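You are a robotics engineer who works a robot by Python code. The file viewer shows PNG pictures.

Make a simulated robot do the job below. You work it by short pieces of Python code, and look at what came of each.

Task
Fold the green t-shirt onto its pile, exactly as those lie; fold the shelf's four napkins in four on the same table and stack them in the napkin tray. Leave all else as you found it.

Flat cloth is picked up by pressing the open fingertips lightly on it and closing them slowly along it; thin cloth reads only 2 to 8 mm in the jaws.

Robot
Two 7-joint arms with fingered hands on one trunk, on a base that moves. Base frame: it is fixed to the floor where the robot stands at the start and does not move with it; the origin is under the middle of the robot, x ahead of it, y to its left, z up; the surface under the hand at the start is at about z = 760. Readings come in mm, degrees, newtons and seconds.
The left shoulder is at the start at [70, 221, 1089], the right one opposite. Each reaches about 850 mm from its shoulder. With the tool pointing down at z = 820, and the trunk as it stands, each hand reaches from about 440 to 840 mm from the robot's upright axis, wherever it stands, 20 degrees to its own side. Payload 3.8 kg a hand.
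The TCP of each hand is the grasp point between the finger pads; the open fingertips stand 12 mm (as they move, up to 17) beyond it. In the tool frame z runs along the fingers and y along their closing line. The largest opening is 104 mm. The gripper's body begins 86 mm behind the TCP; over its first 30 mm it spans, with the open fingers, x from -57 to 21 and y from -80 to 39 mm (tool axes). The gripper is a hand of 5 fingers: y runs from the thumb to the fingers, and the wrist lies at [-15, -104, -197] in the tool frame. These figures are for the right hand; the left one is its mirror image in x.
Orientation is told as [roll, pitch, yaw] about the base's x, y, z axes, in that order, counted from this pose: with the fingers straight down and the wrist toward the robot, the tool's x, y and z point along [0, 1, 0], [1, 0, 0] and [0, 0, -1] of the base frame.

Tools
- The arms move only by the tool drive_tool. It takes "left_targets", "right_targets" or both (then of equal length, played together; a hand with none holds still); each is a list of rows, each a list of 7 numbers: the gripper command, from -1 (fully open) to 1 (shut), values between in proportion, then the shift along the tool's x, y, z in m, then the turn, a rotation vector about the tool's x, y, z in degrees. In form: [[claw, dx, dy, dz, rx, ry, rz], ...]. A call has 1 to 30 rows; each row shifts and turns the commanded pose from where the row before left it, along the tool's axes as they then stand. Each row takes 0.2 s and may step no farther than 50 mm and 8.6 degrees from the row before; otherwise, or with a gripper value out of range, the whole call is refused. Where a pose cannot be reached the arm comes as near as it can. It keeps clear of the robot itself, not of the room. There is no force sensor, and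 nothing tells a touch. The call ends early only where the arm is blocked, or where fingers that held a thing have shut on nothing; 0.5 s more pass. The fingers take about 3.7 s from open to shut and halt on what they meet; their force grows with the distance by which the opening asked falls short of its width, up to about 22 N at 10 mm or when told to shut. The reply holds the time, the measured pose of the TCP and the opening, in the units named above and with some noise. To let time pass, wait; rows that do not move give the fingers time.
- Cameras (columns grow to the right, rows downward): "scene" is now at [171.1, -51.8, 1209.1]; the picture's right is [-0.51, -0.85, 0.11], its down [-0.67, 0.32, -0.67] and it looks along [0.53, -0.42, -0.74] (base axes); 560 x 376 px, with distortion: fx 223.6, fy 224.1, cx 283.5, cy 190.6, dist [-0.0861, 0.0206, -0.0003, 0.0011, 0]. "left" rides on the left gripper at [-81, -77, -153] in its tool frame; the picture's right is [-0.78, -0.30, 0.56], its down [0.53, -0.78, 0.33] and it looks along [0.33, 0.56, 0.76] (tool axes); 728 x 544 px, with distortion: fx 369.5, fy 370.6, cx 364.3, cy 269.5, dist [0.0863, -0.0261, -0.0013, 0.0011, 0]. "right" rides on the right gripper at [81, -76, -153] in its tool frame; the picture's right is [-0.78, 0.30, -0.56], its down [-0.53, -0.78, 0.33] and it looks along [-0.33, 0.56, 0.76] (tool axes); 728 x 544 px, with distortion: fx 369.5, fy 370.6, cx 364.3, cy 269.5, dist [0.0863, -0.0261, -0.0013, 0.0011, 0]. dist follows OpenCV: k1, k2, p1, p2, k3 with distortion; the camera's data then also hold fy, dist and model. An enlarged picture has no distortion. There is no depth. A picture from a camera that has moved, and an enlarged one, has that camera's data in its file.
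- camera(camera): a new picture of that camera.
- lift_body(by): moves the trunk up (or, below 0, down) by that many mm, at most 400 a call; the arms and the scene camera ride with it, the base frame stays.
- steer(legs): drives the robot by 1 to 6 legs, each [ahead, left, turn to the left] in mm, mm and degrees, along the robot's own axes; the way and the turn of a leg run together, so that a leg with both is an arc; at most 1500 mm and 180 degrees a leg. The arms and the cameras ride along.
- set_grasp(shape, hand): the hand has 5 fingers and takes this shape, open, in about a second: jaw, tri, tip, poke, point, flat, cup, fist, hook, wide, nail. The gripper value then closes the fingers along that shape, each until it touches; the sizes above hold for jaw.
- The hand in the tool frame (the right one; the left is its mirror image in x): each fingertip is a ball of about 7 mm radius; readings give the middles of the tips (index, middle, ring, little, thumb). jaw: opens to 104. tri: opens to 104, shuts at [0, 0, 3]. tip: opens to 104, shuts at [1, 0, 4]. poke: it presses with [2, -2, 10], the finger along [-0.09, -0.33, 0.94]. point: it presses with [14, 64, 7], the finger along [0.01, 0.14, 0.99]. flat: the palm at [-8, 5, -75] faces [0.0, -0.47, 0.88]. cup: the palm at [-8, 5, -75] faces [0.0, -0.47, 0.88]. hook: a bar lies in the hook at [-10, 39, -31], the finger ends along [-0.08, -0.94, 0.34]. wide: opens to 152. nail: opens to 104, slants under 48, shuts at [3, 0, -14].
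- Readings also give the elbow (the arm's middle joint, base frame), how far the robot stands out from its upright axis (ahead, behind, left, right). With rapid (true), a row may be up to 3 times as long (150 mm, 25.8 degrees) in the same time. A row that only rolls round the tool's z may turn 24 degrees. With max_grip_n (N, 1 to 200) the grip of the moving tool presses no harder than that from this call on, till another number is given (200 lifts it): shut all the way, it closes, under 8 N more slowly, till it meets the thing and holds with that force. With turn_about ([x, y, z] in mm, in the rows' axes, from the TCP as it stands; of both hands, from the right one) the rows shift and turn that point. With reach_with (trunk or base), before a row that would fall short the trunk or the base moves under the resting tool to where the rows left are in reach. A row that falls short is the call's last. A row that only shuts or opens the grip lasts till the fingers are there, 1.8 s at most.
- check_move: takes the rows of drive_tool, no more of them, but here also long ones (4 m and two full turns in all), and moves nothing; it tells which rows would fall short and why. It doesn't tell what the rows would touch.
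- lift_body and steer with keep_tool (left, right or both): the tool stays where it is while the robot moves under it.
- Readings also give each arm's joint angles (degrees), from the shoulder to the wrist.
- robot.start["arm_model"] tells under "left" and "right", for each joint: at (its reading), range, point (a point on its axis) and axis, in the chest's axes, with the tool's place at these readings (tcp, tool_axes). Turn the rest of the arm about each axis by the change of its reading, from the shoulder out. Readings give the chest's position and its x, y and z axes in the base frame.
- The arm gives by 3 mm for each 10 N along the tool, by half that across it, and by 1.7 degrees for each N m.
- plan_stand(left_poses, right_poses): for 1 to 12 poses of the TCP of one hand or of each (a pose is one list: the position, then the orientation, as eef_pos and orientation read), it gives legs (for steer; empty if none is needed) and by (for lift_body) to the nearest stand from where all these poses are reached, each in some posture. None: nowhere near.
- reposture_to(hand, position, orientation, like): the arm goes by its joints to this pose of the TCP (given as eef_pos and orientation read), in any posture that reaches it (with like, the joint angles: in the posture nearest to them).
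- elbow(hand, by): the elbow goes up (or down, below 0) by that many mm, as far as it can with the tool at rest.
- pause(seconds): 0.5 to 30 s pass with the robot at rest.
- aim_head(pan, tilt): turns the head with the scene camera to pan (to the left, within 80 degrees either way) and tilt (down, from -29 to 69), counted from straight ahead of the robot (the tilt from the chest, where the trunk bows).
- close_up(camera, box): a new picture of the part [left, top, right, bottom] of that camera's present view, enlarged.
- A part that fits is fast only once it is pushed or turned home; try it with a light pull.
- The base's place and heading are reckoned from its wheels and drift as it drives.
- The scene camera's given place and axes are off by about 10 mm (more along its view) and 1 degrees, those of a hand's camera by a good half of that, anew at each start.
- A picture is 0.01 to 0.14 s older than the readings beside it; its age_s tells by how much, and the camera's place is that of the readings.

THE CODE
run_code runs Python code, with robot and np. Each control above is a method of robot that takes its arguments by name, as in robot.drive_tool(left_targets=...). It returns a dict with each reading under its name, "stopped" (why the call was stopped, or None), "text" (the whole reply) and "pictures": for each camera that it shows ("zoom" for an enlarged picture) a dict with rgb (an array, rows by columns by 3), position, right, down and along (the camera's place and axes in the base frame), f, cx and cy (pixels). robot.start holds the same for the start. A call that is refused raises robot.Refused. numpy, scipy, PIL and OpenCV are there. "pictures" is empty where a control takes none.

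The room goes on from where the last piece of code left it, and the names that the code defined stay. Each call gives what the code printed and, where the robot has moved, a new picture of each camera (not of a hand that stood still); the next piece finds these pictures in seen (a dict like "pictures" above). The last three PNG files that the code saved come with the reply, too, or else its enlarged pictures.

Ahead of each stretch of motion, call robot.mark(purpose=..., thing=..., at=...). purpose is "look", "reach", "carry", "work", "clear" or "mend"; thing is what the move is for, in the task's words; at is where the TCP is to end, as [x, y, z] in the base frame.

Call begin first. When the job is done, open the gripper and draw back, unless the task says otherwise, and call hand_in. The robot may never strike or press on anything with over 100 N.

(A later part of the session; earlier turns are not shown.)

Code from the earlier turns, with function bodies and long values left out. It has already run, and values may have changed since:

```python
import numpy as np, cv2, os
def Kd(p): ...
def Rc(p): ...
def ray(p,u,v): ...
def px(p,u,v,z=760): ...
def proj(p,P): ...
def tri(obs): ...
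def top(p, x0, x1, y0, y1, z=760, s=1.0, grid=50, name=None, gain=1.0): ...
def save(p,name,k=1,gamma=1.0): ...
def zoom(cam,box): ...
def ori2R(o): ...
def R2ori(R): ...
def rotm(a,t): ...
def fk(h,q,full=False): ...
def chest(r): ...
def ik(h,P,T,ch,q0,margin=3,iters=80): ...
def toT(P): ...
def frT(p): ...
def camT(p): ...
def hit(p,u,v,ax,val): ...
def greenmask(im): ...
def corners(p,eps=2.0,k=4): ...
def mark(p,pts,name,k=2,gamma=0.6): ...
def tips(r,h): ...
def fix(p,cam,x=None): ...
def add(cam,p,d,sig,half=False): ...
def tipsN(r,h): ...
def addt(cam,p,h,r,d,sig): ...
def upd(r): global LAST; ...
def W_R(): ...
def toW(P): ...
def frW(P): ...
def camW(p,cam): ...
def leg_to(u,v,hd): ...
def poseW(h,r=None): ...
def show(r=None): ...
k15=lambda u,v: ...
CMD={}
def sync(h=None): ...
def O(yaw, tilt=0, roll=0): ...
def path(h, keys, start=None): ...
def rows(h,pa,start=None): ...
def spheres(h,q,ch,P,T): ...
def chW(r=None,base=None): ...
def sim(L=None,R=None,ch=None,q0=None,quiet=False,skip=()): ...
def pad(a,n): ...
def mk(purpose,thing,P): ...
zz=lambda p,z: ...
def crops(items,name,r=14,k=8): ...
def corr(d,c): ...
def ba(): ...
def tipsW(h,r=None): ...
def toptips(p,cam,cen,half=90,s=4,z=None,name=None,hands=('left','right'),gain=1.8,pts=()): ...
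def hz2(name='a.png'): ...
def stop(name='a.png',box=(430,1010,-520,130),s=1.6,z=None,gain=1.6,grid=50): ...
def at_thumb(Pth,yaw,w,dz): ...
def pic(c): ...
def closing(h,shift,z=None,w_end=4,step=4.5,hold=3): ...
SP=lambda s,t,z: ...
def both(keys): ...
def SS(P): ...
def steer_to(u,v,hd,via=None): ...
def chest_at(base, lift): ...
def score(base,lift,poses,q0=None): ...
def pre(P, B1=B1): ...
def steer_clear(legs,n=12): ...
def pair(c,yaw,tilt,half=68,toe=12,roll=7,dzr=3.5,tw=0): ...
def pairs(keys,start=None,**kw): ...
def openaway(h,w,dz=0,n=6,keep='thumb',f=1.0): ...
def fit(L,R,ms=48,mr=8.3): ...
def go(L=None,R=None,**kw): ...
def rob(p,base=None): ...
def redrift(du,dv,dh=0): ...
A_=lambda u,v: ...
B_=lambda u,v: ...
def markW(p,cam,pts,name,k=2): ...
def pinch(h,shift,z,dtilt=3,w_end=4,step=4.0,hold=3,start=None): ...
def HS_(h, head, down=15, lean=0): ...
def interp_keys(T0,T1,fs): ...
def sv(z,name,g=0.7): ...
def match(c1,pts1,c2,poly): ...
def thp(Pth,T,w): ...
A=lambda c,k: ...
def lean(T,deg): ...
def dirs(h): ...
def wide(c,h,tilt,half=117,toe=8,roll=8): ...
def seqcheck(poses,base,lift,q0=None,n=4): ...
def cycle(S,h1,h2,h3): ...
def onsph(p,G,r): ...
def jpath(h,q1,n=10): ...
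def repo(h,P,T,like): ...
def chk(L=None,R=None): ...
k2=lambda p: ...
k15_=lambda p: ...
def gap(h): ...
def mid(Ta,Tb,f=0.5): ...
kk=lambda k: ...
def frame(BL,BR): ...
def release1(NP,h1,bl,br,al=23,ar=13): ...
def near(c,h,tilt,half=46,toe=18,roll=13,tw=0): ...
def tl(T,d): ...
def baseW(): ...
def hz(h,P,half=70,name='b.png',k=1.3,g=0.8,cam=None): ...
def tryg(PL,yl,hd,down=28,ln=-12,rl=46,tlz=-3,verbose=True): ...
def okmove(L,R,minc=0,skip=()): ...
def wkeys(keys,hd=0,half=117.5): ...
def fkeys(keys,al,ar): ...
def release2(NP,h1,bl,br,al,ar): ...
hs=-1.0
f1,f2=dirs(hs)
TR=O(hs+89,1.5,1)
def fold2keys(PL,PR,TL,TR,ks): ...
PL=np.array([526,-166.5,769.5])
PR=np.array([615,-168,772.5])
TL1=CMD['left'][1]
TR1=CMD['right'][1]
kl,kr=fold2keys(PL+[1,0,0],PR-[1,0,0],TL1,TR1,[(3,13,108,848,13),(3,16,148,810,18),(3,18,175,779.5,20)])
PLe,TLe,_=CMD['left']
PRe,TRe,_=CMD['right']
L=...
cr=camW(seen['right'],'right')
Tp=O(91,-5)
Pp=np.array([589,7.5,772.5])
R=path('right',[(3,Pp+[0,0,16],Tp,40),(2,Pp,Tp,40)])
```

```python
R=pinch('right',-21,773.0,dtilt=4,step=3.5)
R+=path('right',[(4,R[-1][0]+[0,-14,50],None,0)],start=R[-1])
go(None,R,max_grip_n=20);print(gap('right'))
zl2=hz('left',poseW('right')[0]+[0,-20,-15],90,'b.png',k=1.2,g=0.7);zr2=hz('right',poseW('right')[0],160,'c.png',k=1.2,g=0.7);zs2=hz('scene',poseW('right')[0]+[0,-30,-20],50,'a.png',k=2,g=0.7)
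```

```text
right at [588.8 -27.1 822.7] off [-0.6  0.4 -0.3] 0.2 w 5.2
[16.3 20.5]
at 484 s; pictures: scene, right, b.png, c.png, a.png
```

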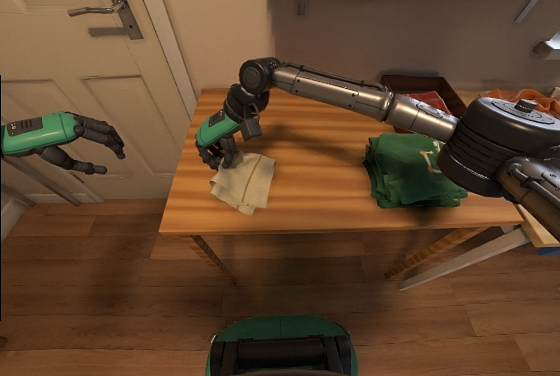

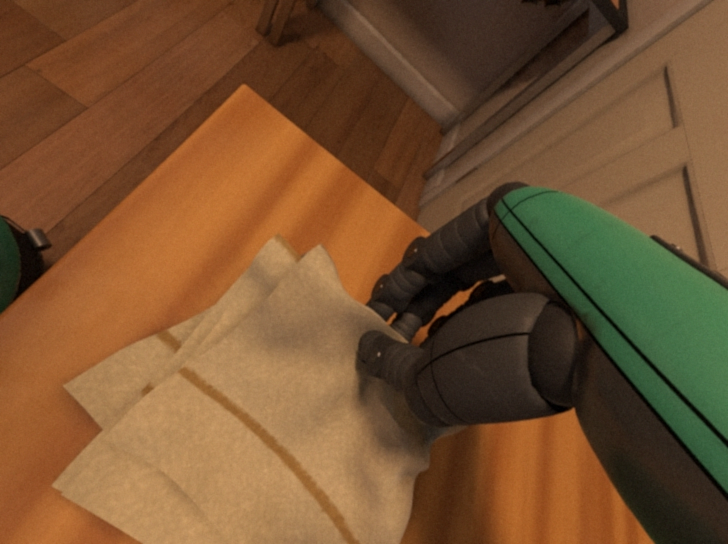

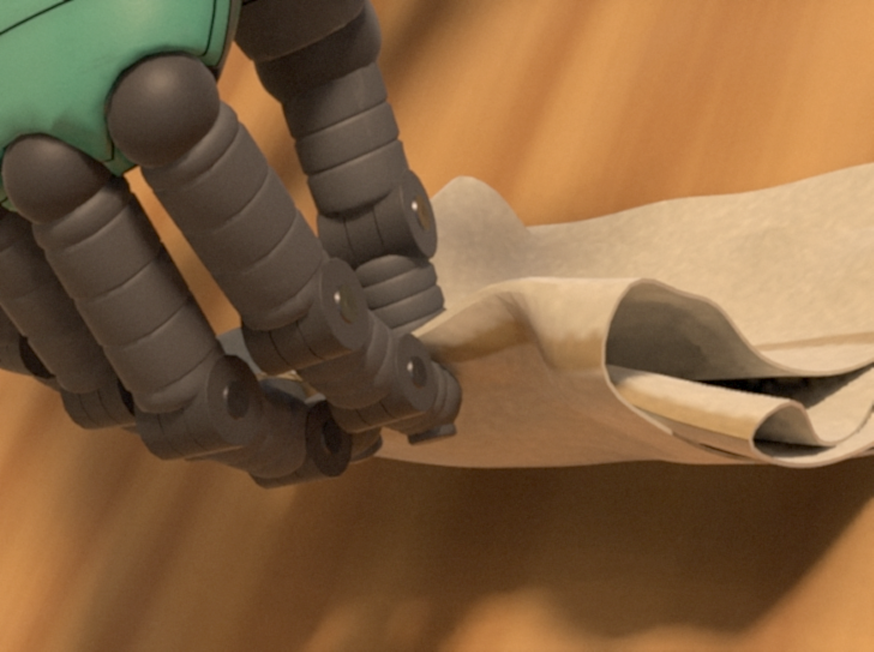

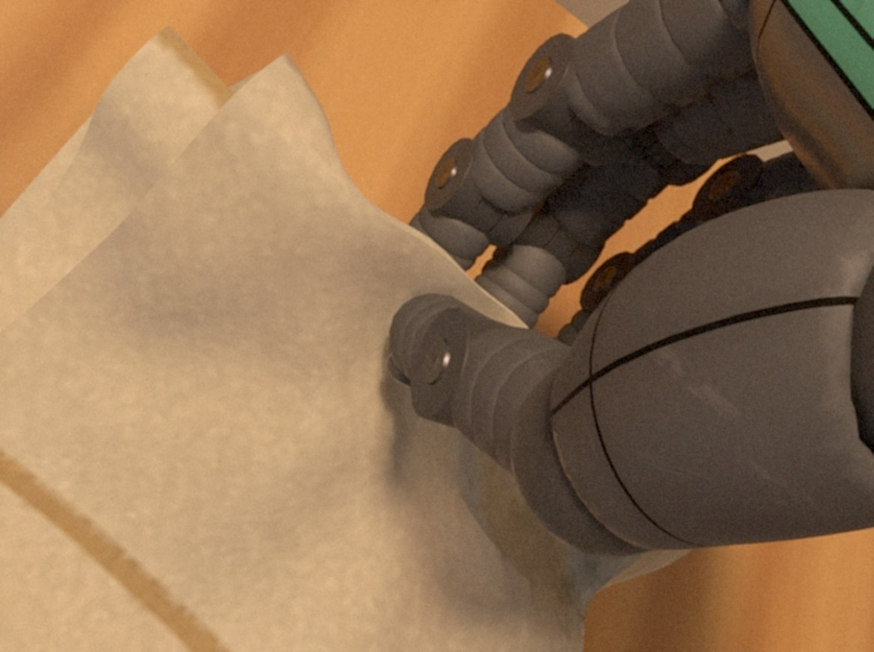

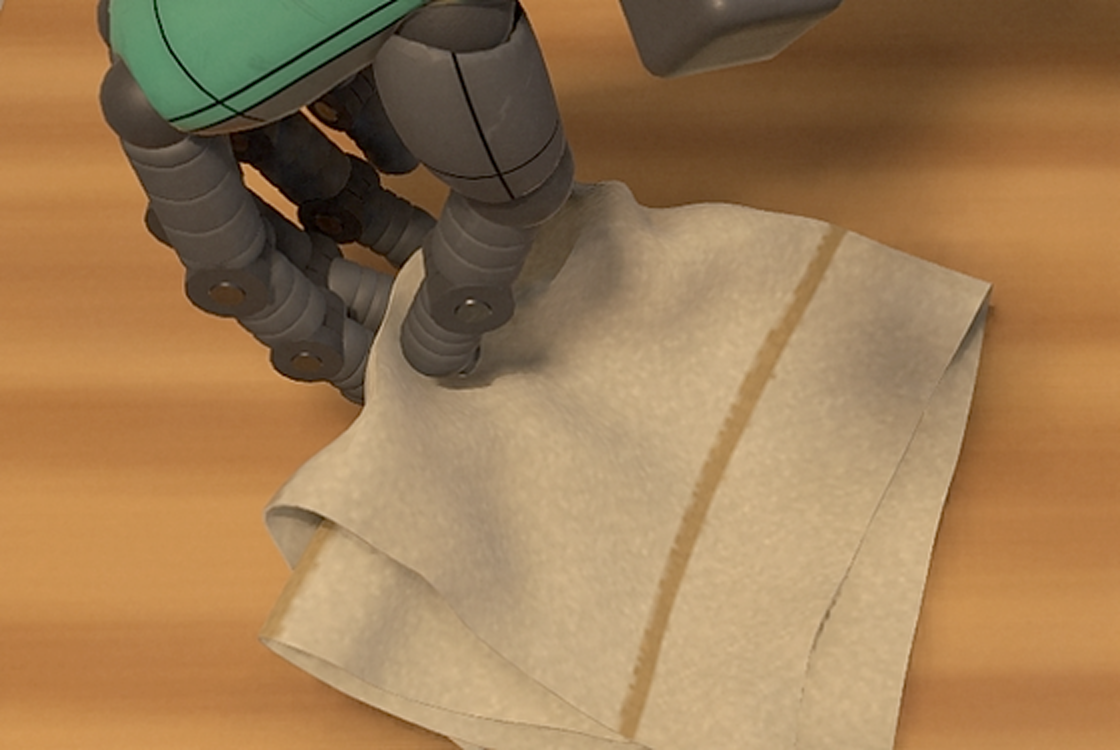

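```python
P0,T0,_=CMD['right']
R=path('right',[(3,[595,-62,868],O(84,3),0),(3,[603,-92,908],O(74,8),0)])
if okmove(None,R):
    mk('carry','beige napkin',R[-1][0]);go(None,R);print(gap('right'))
    zl2=hz('left',poseW('right')[0]+[0,0,-60],110,'b.png',k=1.2,g=0.7);zs2=hz('scene',poseW('right')[0]+[0,0,-60],55,'a.png',k=2,g=0.7)
```

```text
ik {'left': (0, 0), 'right': (np.float64(0.0), 5)} near {} {'left': [36, 101, -42, 112, 154, -38, -78], 'right': [88, 33, -78, 97, 91, -52, -15]}
6 ['every row is in reach']
right at [602.6 -91.4 908. ] off [-0.4  0.6  0. ] 0.4 w 5.2
[16.3 20.5]
at 487 s; pictures: scene, right, b.png, a.png
```

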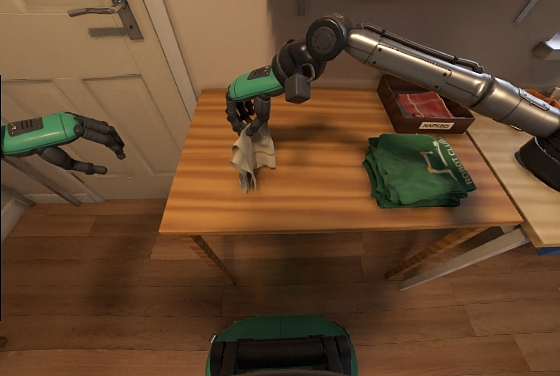

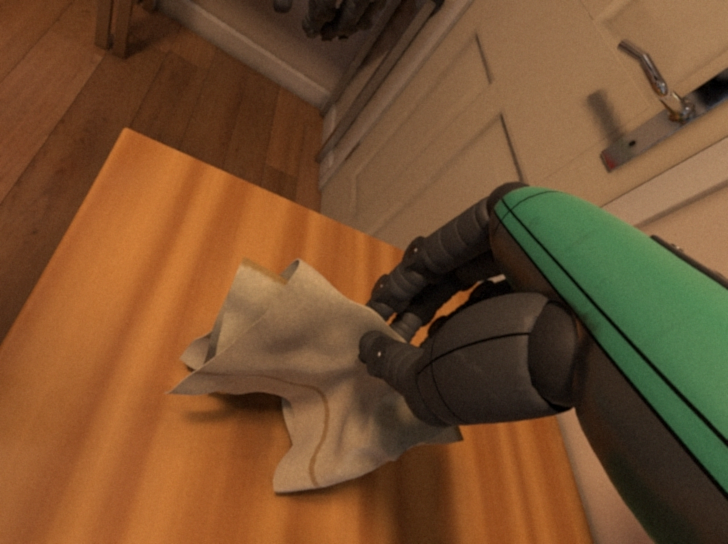

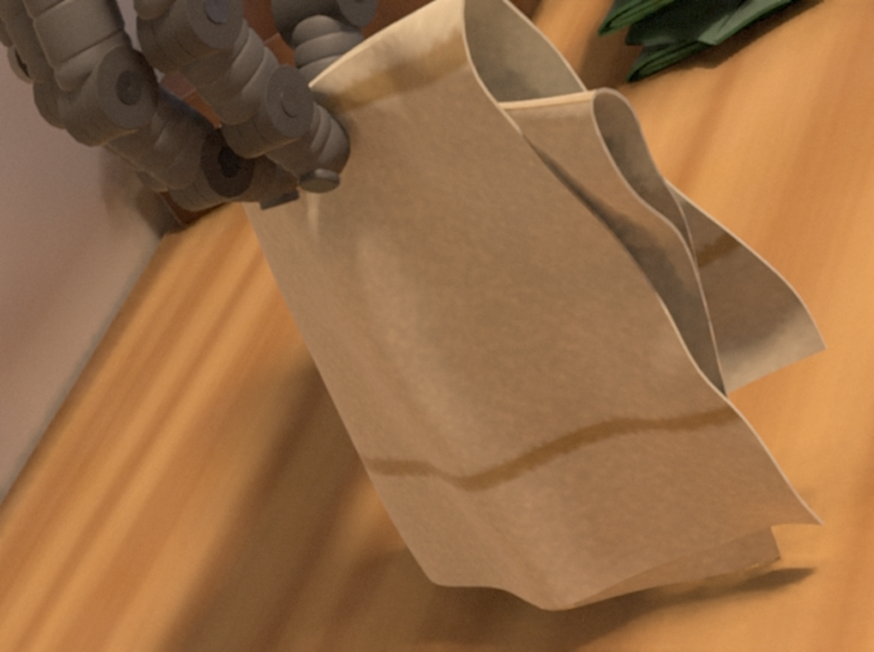

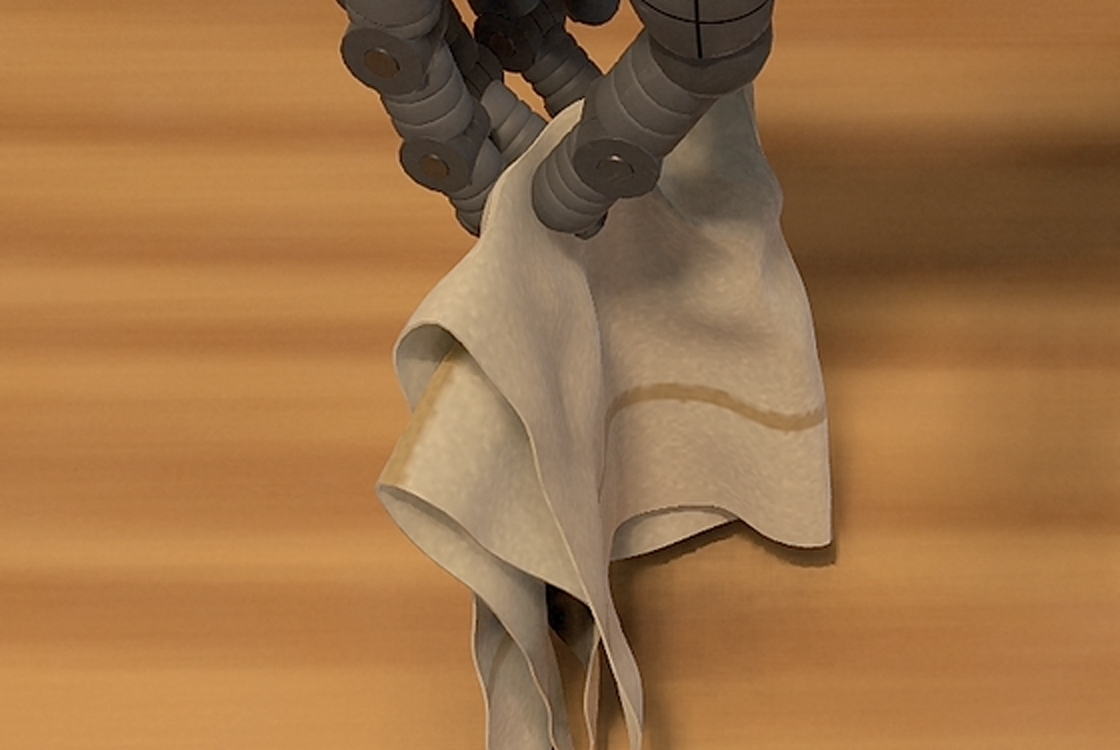

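```python
R=path('right',[(4,[612,-190,960],O(42,22),0),(5,[625,-327,990],O(0,38),0)])
L=path('left',[(9,[545,70,935],O(-35,22,-5),32)])
if okmove(L,R):
    mk('carry','beige napkin',[700,-625,990]);go(L,R);steer_clear([(160,-440,0)])
    steer_to(160,-440,0);sync();CMD['right'][2]=0.
    print(baseW(),poseW('left')[0].round(1),poseW('right')[0].round(1),gap('right'))
    cs=stop('a.png',box=(700,1010,-780,-460),s=3,z=770,gain=1.8);zs2=hz('scene',poseW('right')[0]+[0,0,-60],55,'b.png',k=2,g=0.7);zl2=hz('left',poseW('right')[0]+[0,0,-60],90,'c.png',k=1.2,g=0.7)
```

```text
ik {'left': (np.float64(0.3), 5), 'right': (np.float64(0.0), 17)} near {} {'left': [12, 116, -17, 134, 145, -3, -41], 'right': [74, 71, -68, 139, 10, -68, 79]}
18 ['every row is in reach']
left at [544.1  69.7 934.6] off [-0.9 -0.3 -0.4] 0.4 w 31.2
right at [ 624.5 -326.3  990.6] off [-0.5  0.7  0.6] 0.3 w 5.2
{'shelf': (33, 'hand1', np.float64(1.0)), 'lip': (31, 'hand0', np.float64(1.0))}
base [ 163.3 -438.3   -0.5] {'left': [-2.1, 2.0, 0.2], 'right': [-3.6, 2.6, 1.1]}
[ 163.30119836 -438.32597652   -0.5       ] [ 627.8 -228.9  935.2] [ 702.9 -625.9  991.1] [13.3 18.3]
at 496 s; pictures: scene, right, left, a.png, b.png, c.png
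```

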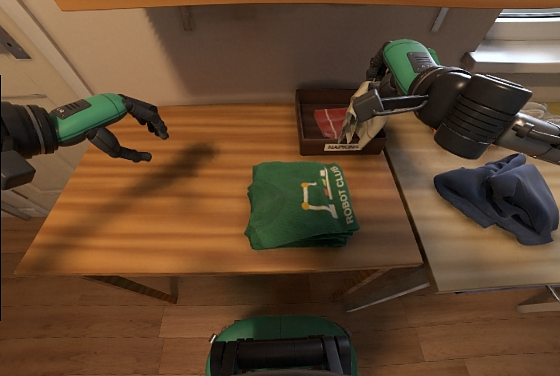

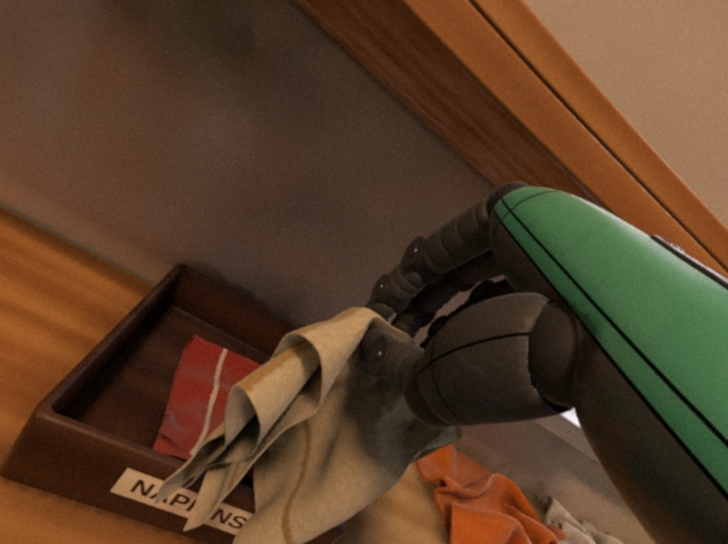

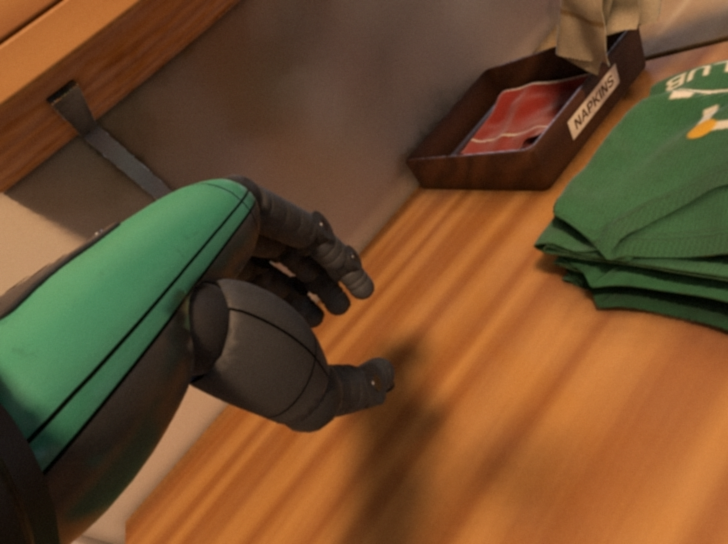

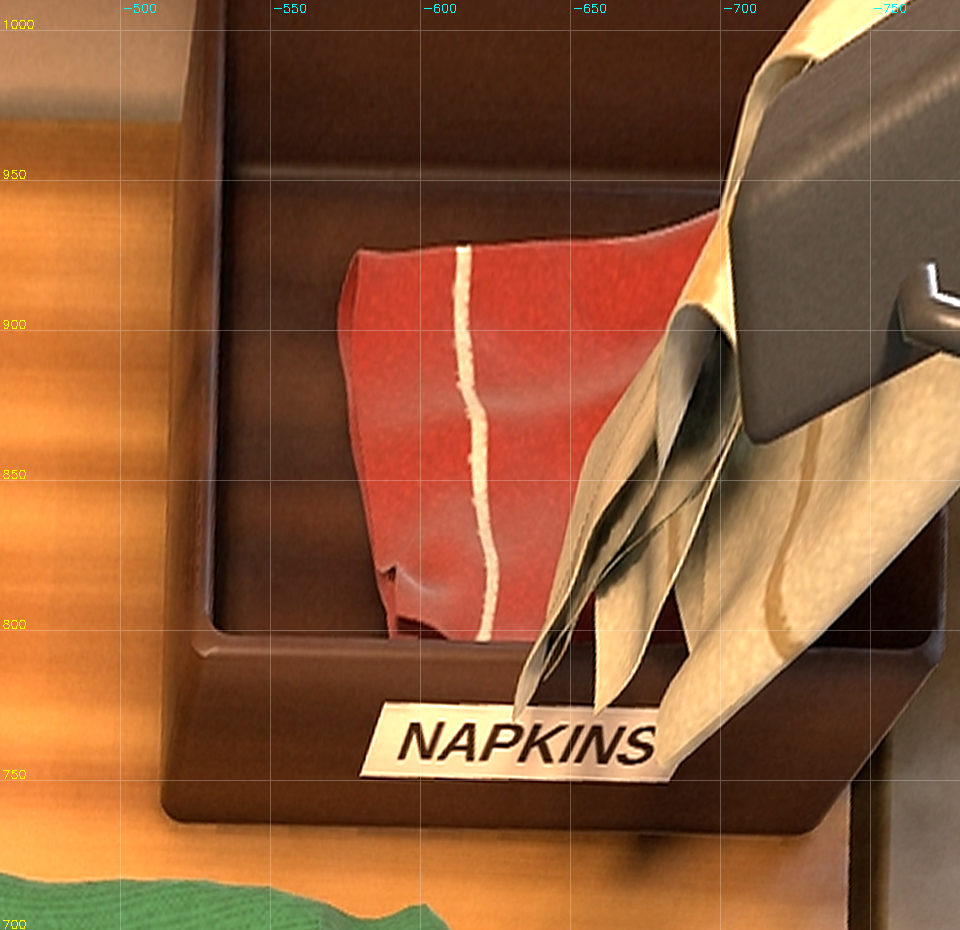

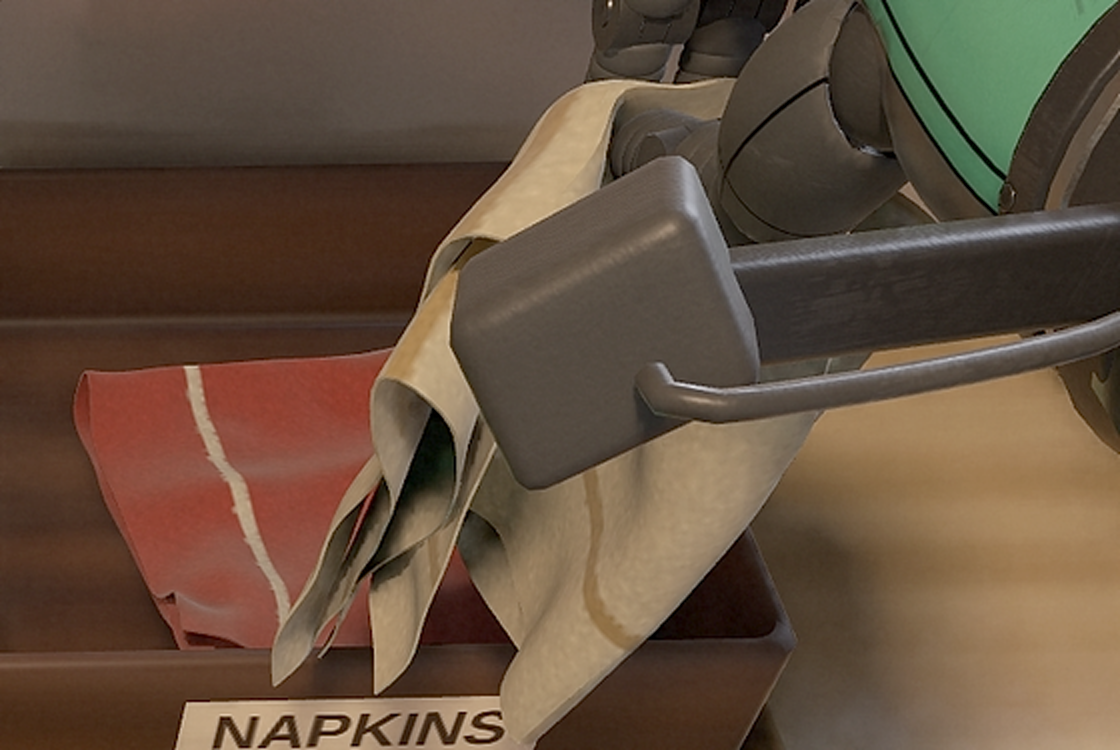

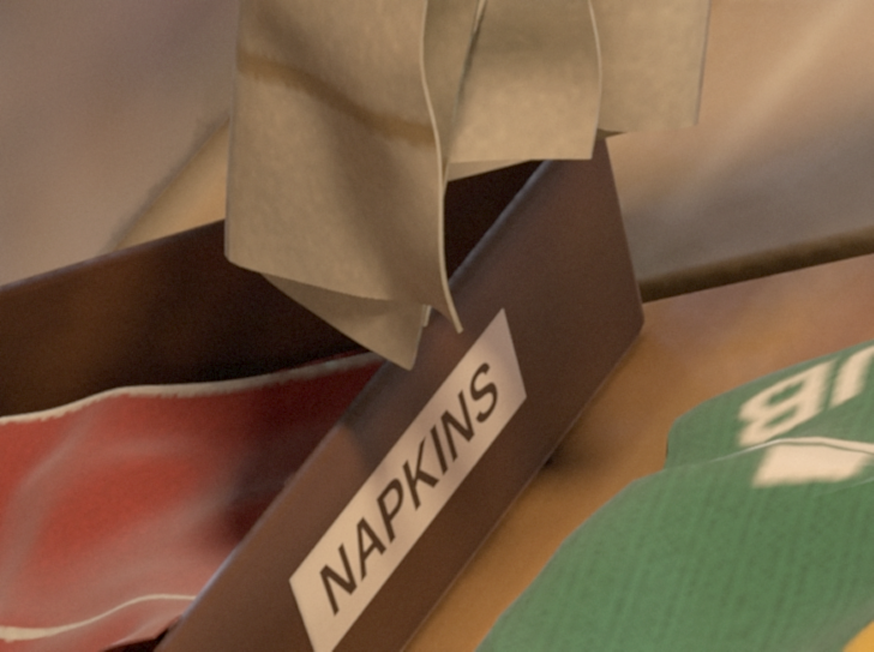

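```python
z=zoom('scene',[285,80,405,160]);save(z,'a.png',2,0.6);zs2=camW(z,'scene')
cs=camW(pic('scene'),'scene');cl=camW(pic('left'),'left');cr=camW(pic('right'),'right')
zl2=hz('left',[860,-620,790],140,'b.png',k=1.3,g=0.6);zr2=hz('right',[860,-560,790],170,'c.png',k=1.3,g=0.6)
```

```text
at 497 s; pictures: a.png, b.png, c.png
```

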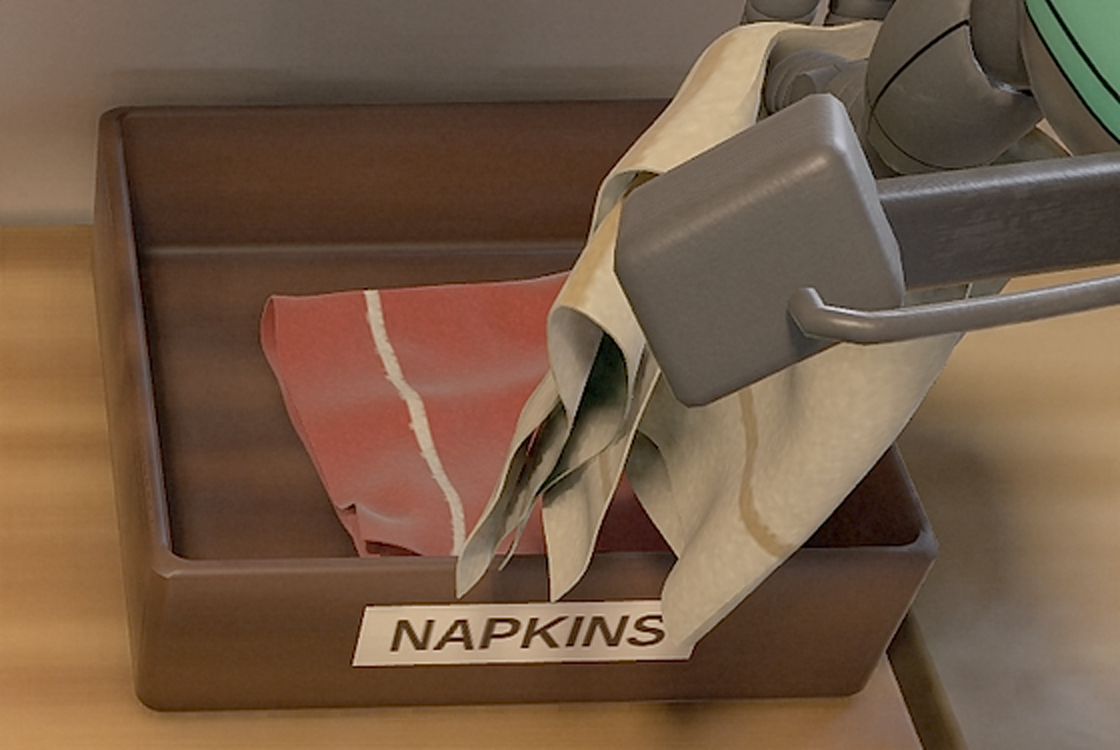

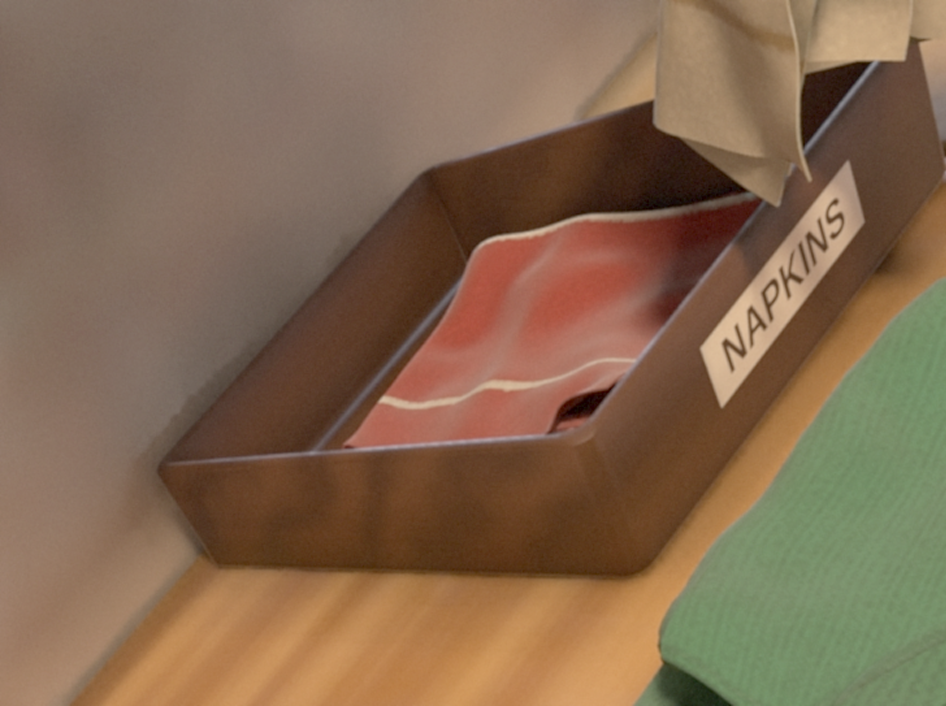

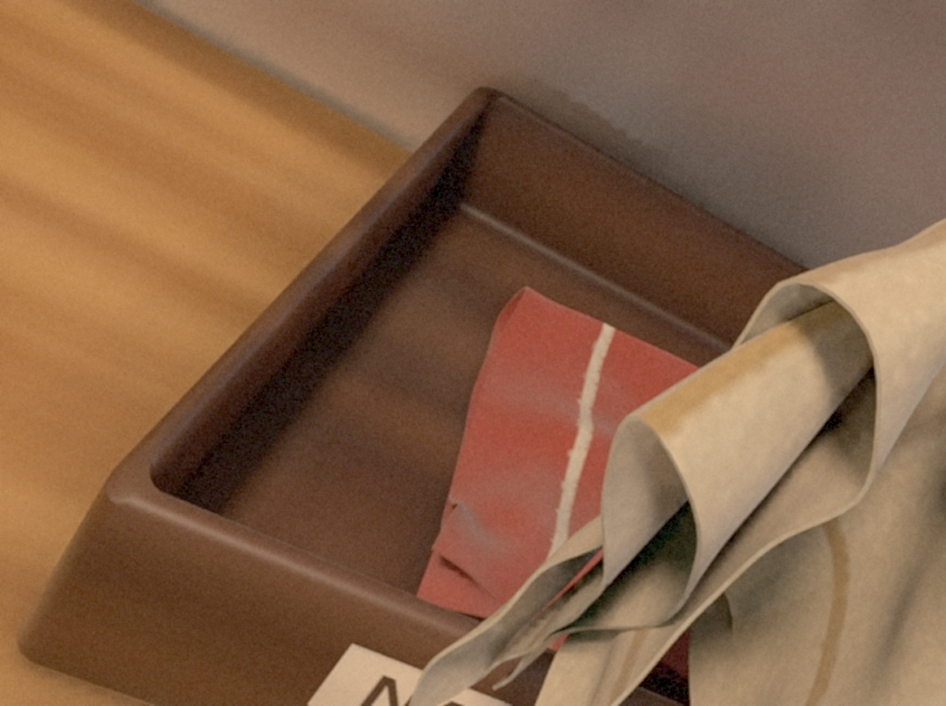

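```python
S=A(zs2,2);Lc=A(zl2,1.3);Rr=A(zr2,1.3)
F={'rimBL':[S(113,108),Lc(160,466),Rr(485,88)],'rimFL':[S(165,575),Lc(583,440),Rr(113,492)],'botFL':[S(143,707),Lc(640,572),Rr(20,652)],'floorBL':[S(140,252),Rr(461,207)],
'redBL':[S(272,296),Lc(350,445),Rr(527,287)],'redstripeB':[S(371,290),Lc(381,399),Rr(608,325)],'label':[S(366,606),Lc(700,348),Rr(352,644)],'c1':[S(458,598),Lc(810,181),Rr(410,706)]}
for k,o in F.items(): print(k,tri(o))
print('rimFR',hit(*S(930,552),2,814),'rimBR',hit(*Lc(432,168),2,814),'redBR',hit(*Lc(483,240),2,778),'redR',hit(*Lc(755,195),2,772))
print('table',px(cs,14,277,759.5).round(),px(cs,420,262,759.5).round(),px(cs,113,106,759.5).round())
```

```text
rimBL (array([ 963.3, -522.5,  819.7]), [1.7, 4.5, 5.5])
rimFL (array([ 746.9, -517.4,  817.1]), [2.1, 2.1, 4.1])
botFL (array([ 746.3, -516.9,  761.7]), [0.8, 2.9, 3.5])
floorBL (array([ 968.4, -538. ,  763.1]), [3.6, 3.6])
redBL (array([ 910.1, -575.6,  783.4]), [1.0, 5.3, 6.3])
redstripeB (array([ 916.8, -610.6,  780.6]), [1.8, 3.6, 5.4])
label (array([ 742.1, -576.4,  806.1]), [1.1, 2.4, 3.5])
c1 (array([ 701.9, -586.1,  849.6]), [1.8, 2.3, 4.0])
rimFR [ 746. -738.  814.] rimBR [ 962. -750.  814.] redBR [ 938. -736.  778.] redR [ 804. -733.  772.]
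table [453. 105. 760.] [ 444. -737.  760.] [1010.   99.  760.]
at 497 s; pictures: none, as the robot has not moved
```

```python
redrift(10,11);CMD['right'][2]=0.
print(CMD['right'][0].round(1))
R=path('right',[(2,[733,-622,960],O(0,30),0),(2,[772,-626,925],O(0,24),0),(3,[828,-627,885],O(0,19),0),(3,[872,-627,848],O(0,16),0)])
if okmove(None,R,minc=-3):
    mk('carry','beige napkin',[912,-627,792]);go(None,R);print(gap('right'))
    zs2=hz('scene',[840,-627,810],60,'a.png',k=2,g=0.6);zl2=hz('left',[840,-620,810],100,'b.png',k=1.3,g=0.6)
```

```text
[ 712.9 -614.9  991.1]
ik {'left': (0, 0), 'right': (np.float64(0.0), 9)} near {('right', 'shelf'): (25, 8, 'wrist'), ('right', 'lip'): (23, 1, 'hand2')} {'left': [13, 116, -17, 134, 134, -3, -31], 'right': [77, 44, -73, 87, 32, -52, 55]}
10 ['every row is in reach']
right at [ 871.4 -626.7  848.1] off [-0.6  0.3  0.1] 0.3 w 5.2
[13.3 18.3]
at 499 s; pictures: scene, right, a.png, b.png
```

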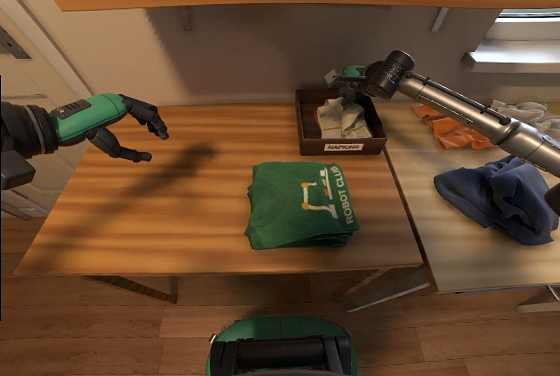

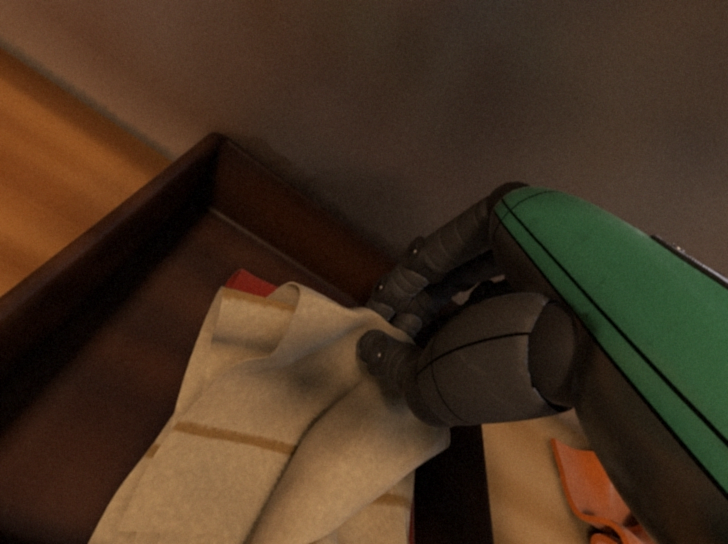

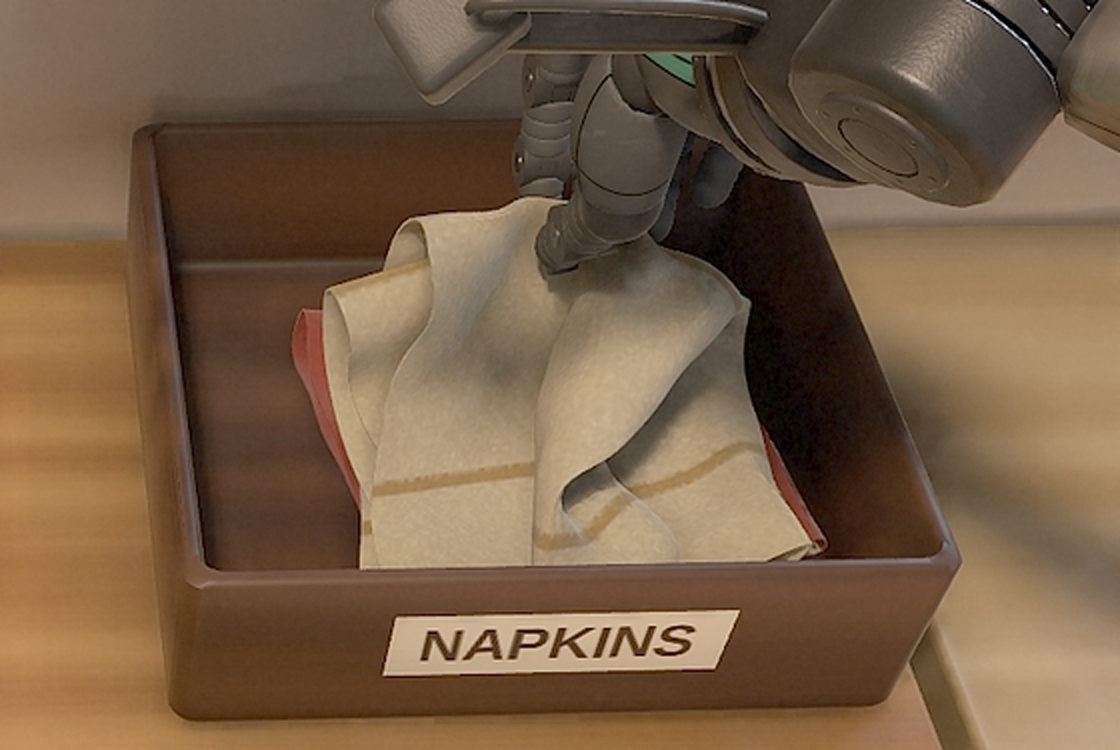

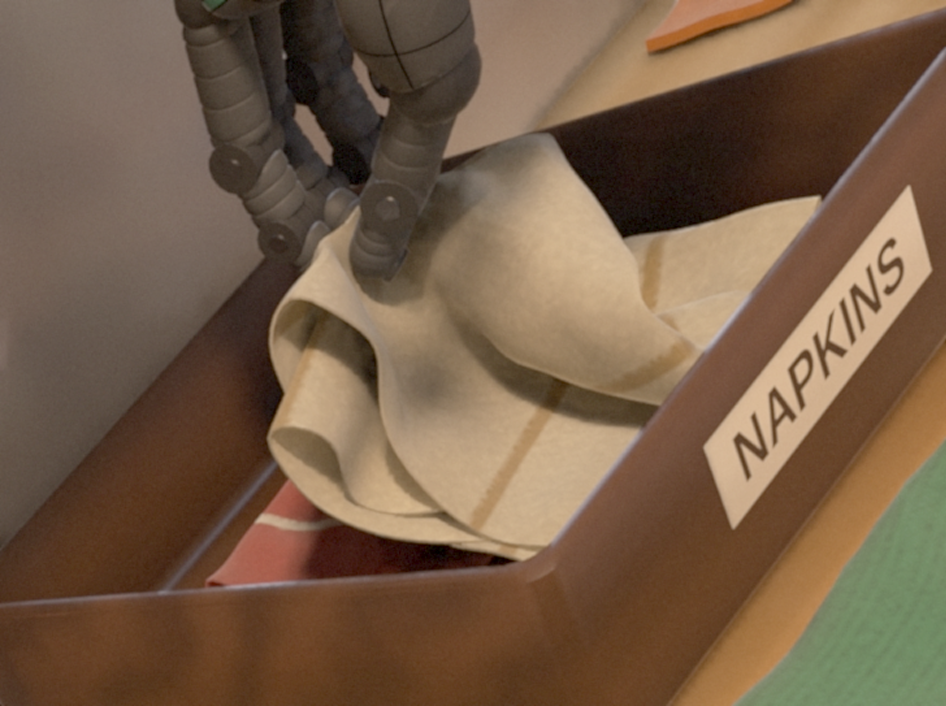

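```python
R=path('right',[(3,[822,-630,882],O(6,10),0),(3,[775,-632,918],O(12,4),0),(3,[738,-632,950],O(15,0),0)])
if okmove(None,R,minc=-3):
    mk('mend','beige napkin',R[-1][0]);go(None,R);print(gap('right'))
    zs2=hz('scene',[750,-630,880],60,'a.png',k=2,g=0.6);zl2=hz('left',[750,-630,870],110,'b.png',k=1.3,g=0.6)
```

```text
ik {'left': (0, 0), 'right': (np.float64(0.0), 8)} near {('right', 'shelf'): (2, 8, 'hand6'), ('right', 'lip'): (1, 8, 'hand6')} {'left': [13, 116, -17, 134, 134, -3, -31], 'right': [86, 60, -66, 109, 67, -71, 33]}
9 ['every row is in reach']
right at [ 738.  -631.6  950.4] off [0.  0.4 0.4] 0.2 w 5.2
[14.7 18.3]
at 503 s; pictures: scene, right, a.png, b.png
```

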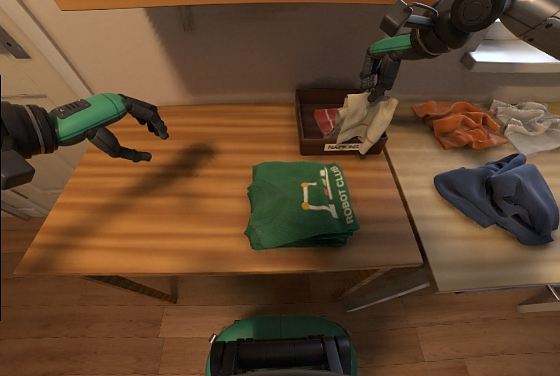

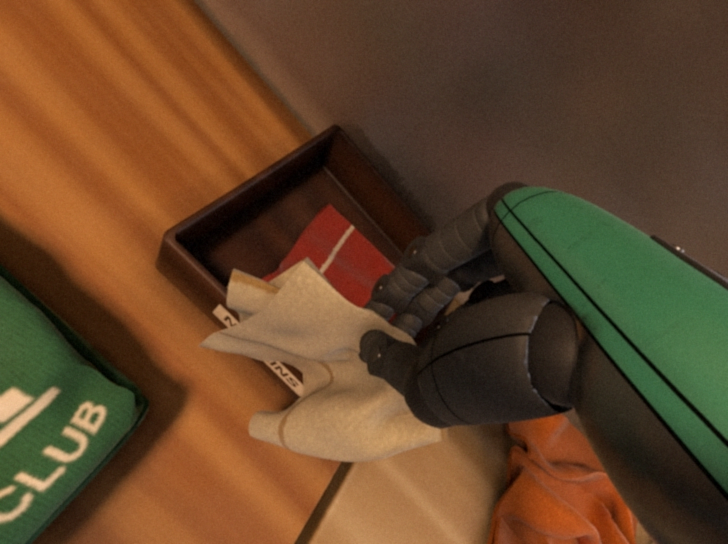

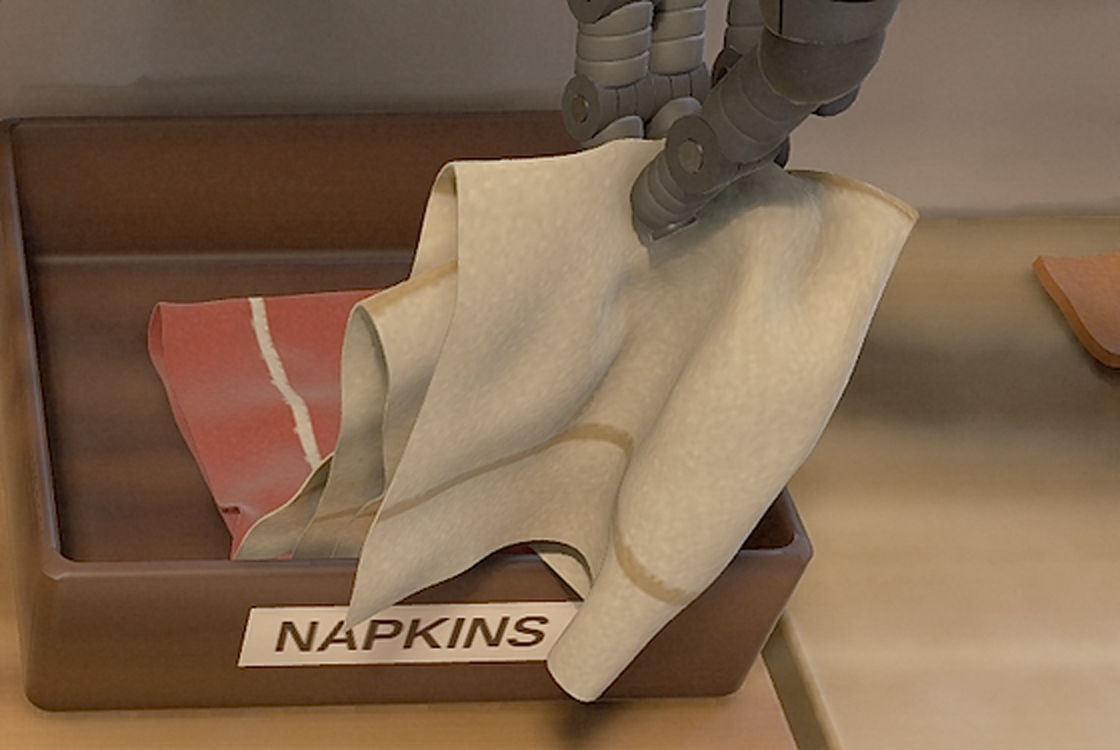

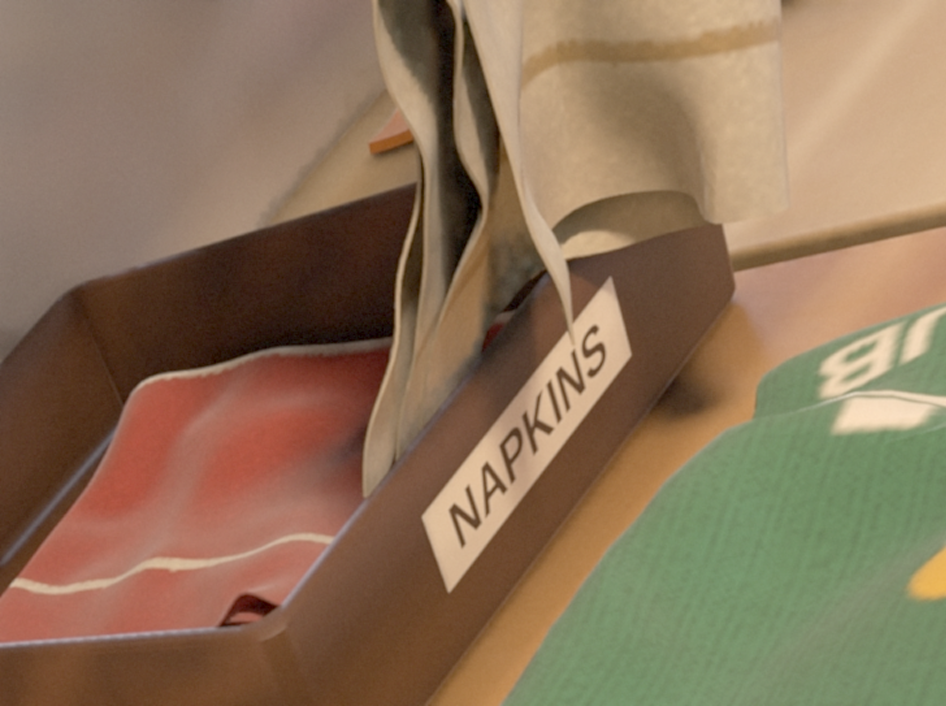

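```python
z=zoom('right',[180,220,480,480]);save(z,'c.png',1.4,0.7);zr2=camW(z,'right')
z=zoom('left',[500,0,728,150]);save(z,'b.png',1.4,0.7);zl2=camW(z,'left')
z=zoom('scene',[325,80,410,165]);save(z,'a.png',2,0.8);zs2=camW(z,'scene')
```

```text
at 503 s; pictures: c.png, b.png, a.png
```

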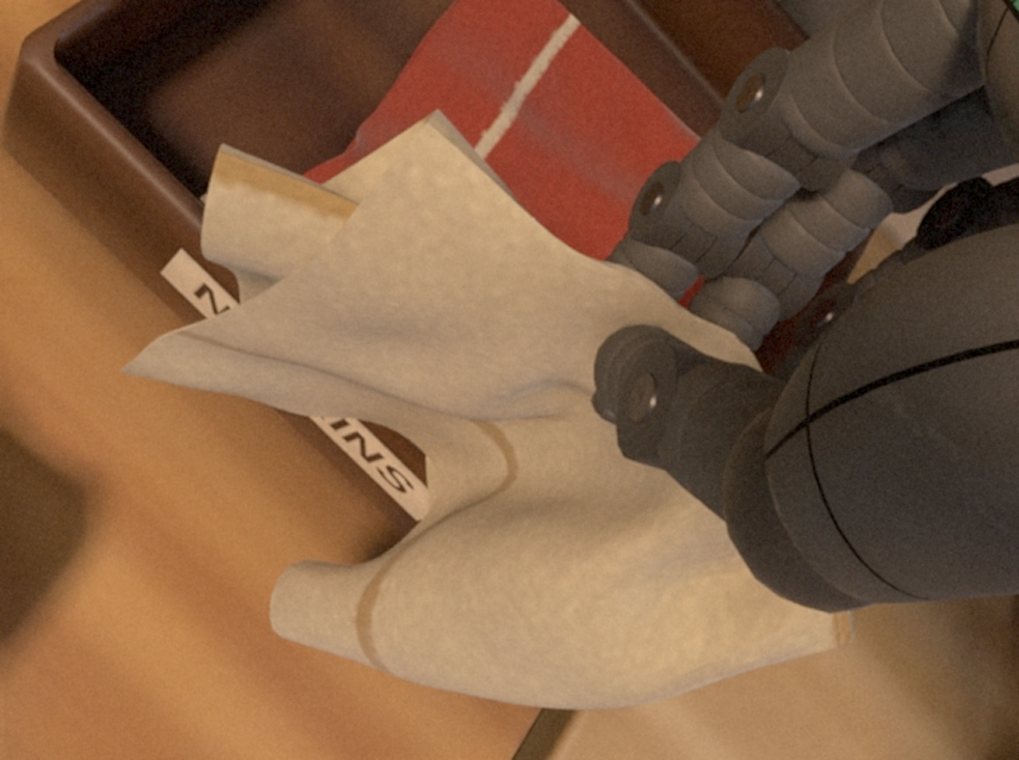

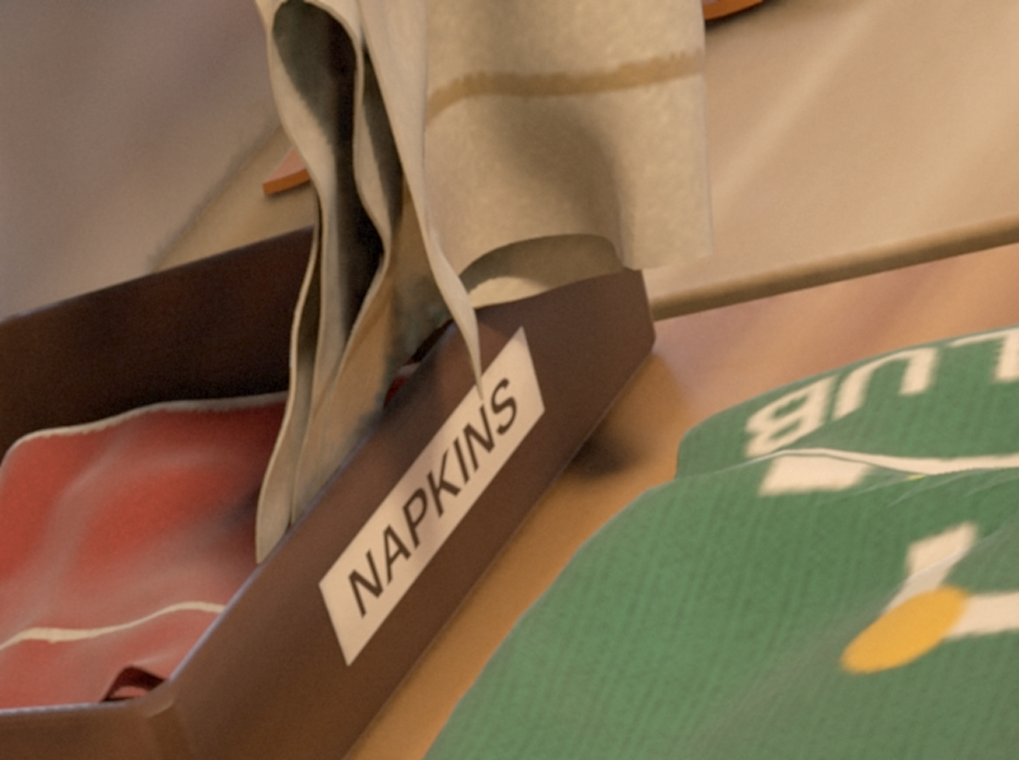

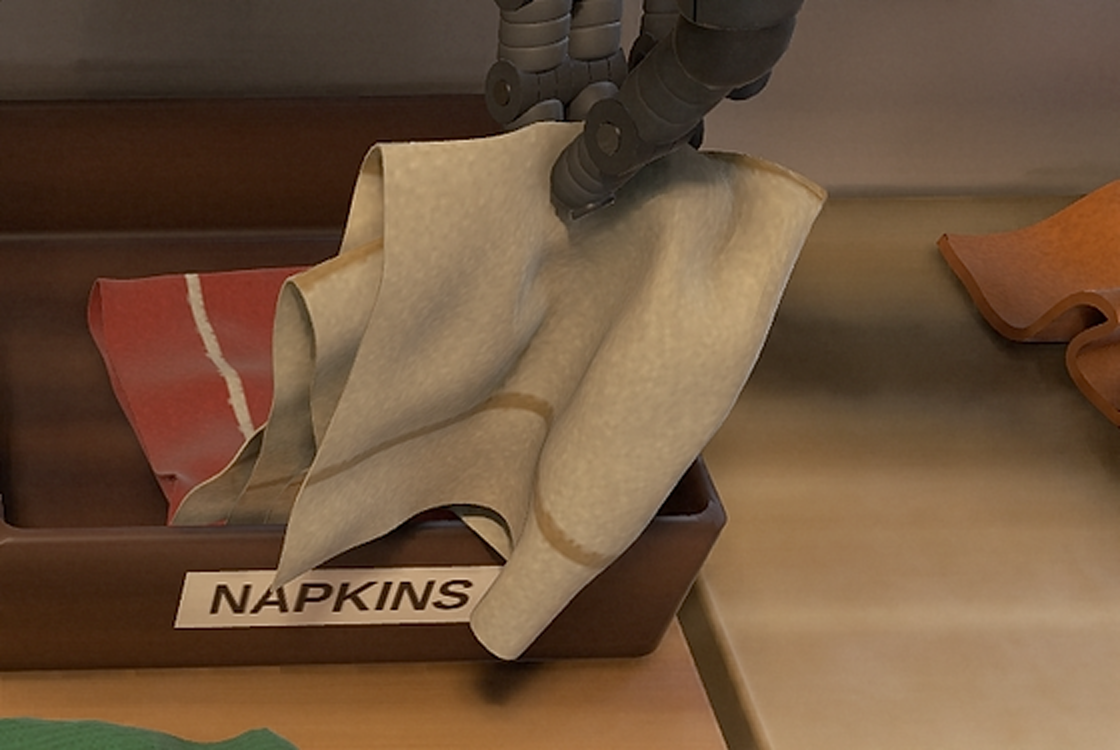

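```python
R=path('right',[(2,[718,-640,968],O(26,4),0),(2,[706,-648,970],O(38,5),0),(2,[712,-650,935],O(42,4),0)])
if okmove(None,R,minc=-6):
    mk('mend','beige napkin',R[-1][0]);go(None,R);print(gap('right'))
    z=zoom('scene',[325,80,420,185]);save(z,'a.png',2,0.8);zs2=camW(z,'scene');zl2=hz('left',[720,-640,860],110,'b.png',k=1.3,g=0.6)
```

```text
ik {'left': (0, 0), 'right': (np.float64(0.2), 4)} near {('right', 'shelf'): (-3, 3, 'hand3'), ('right', 'lip'): (-3, 3, 'hand3')} {'left': [13, 116, -18, 134, 134, -3, -31], 'right': [80, 69, -63, 109, 89, -59, -6]}
6 ['every row is in reach']
right at [ 711.8 -650.5  935.1] off [-0.2 -0.5  0.1] 0.3 w 5.2
[14.7 18.3]
at 506 s; pictures: scene, right, a.png, b.png
```

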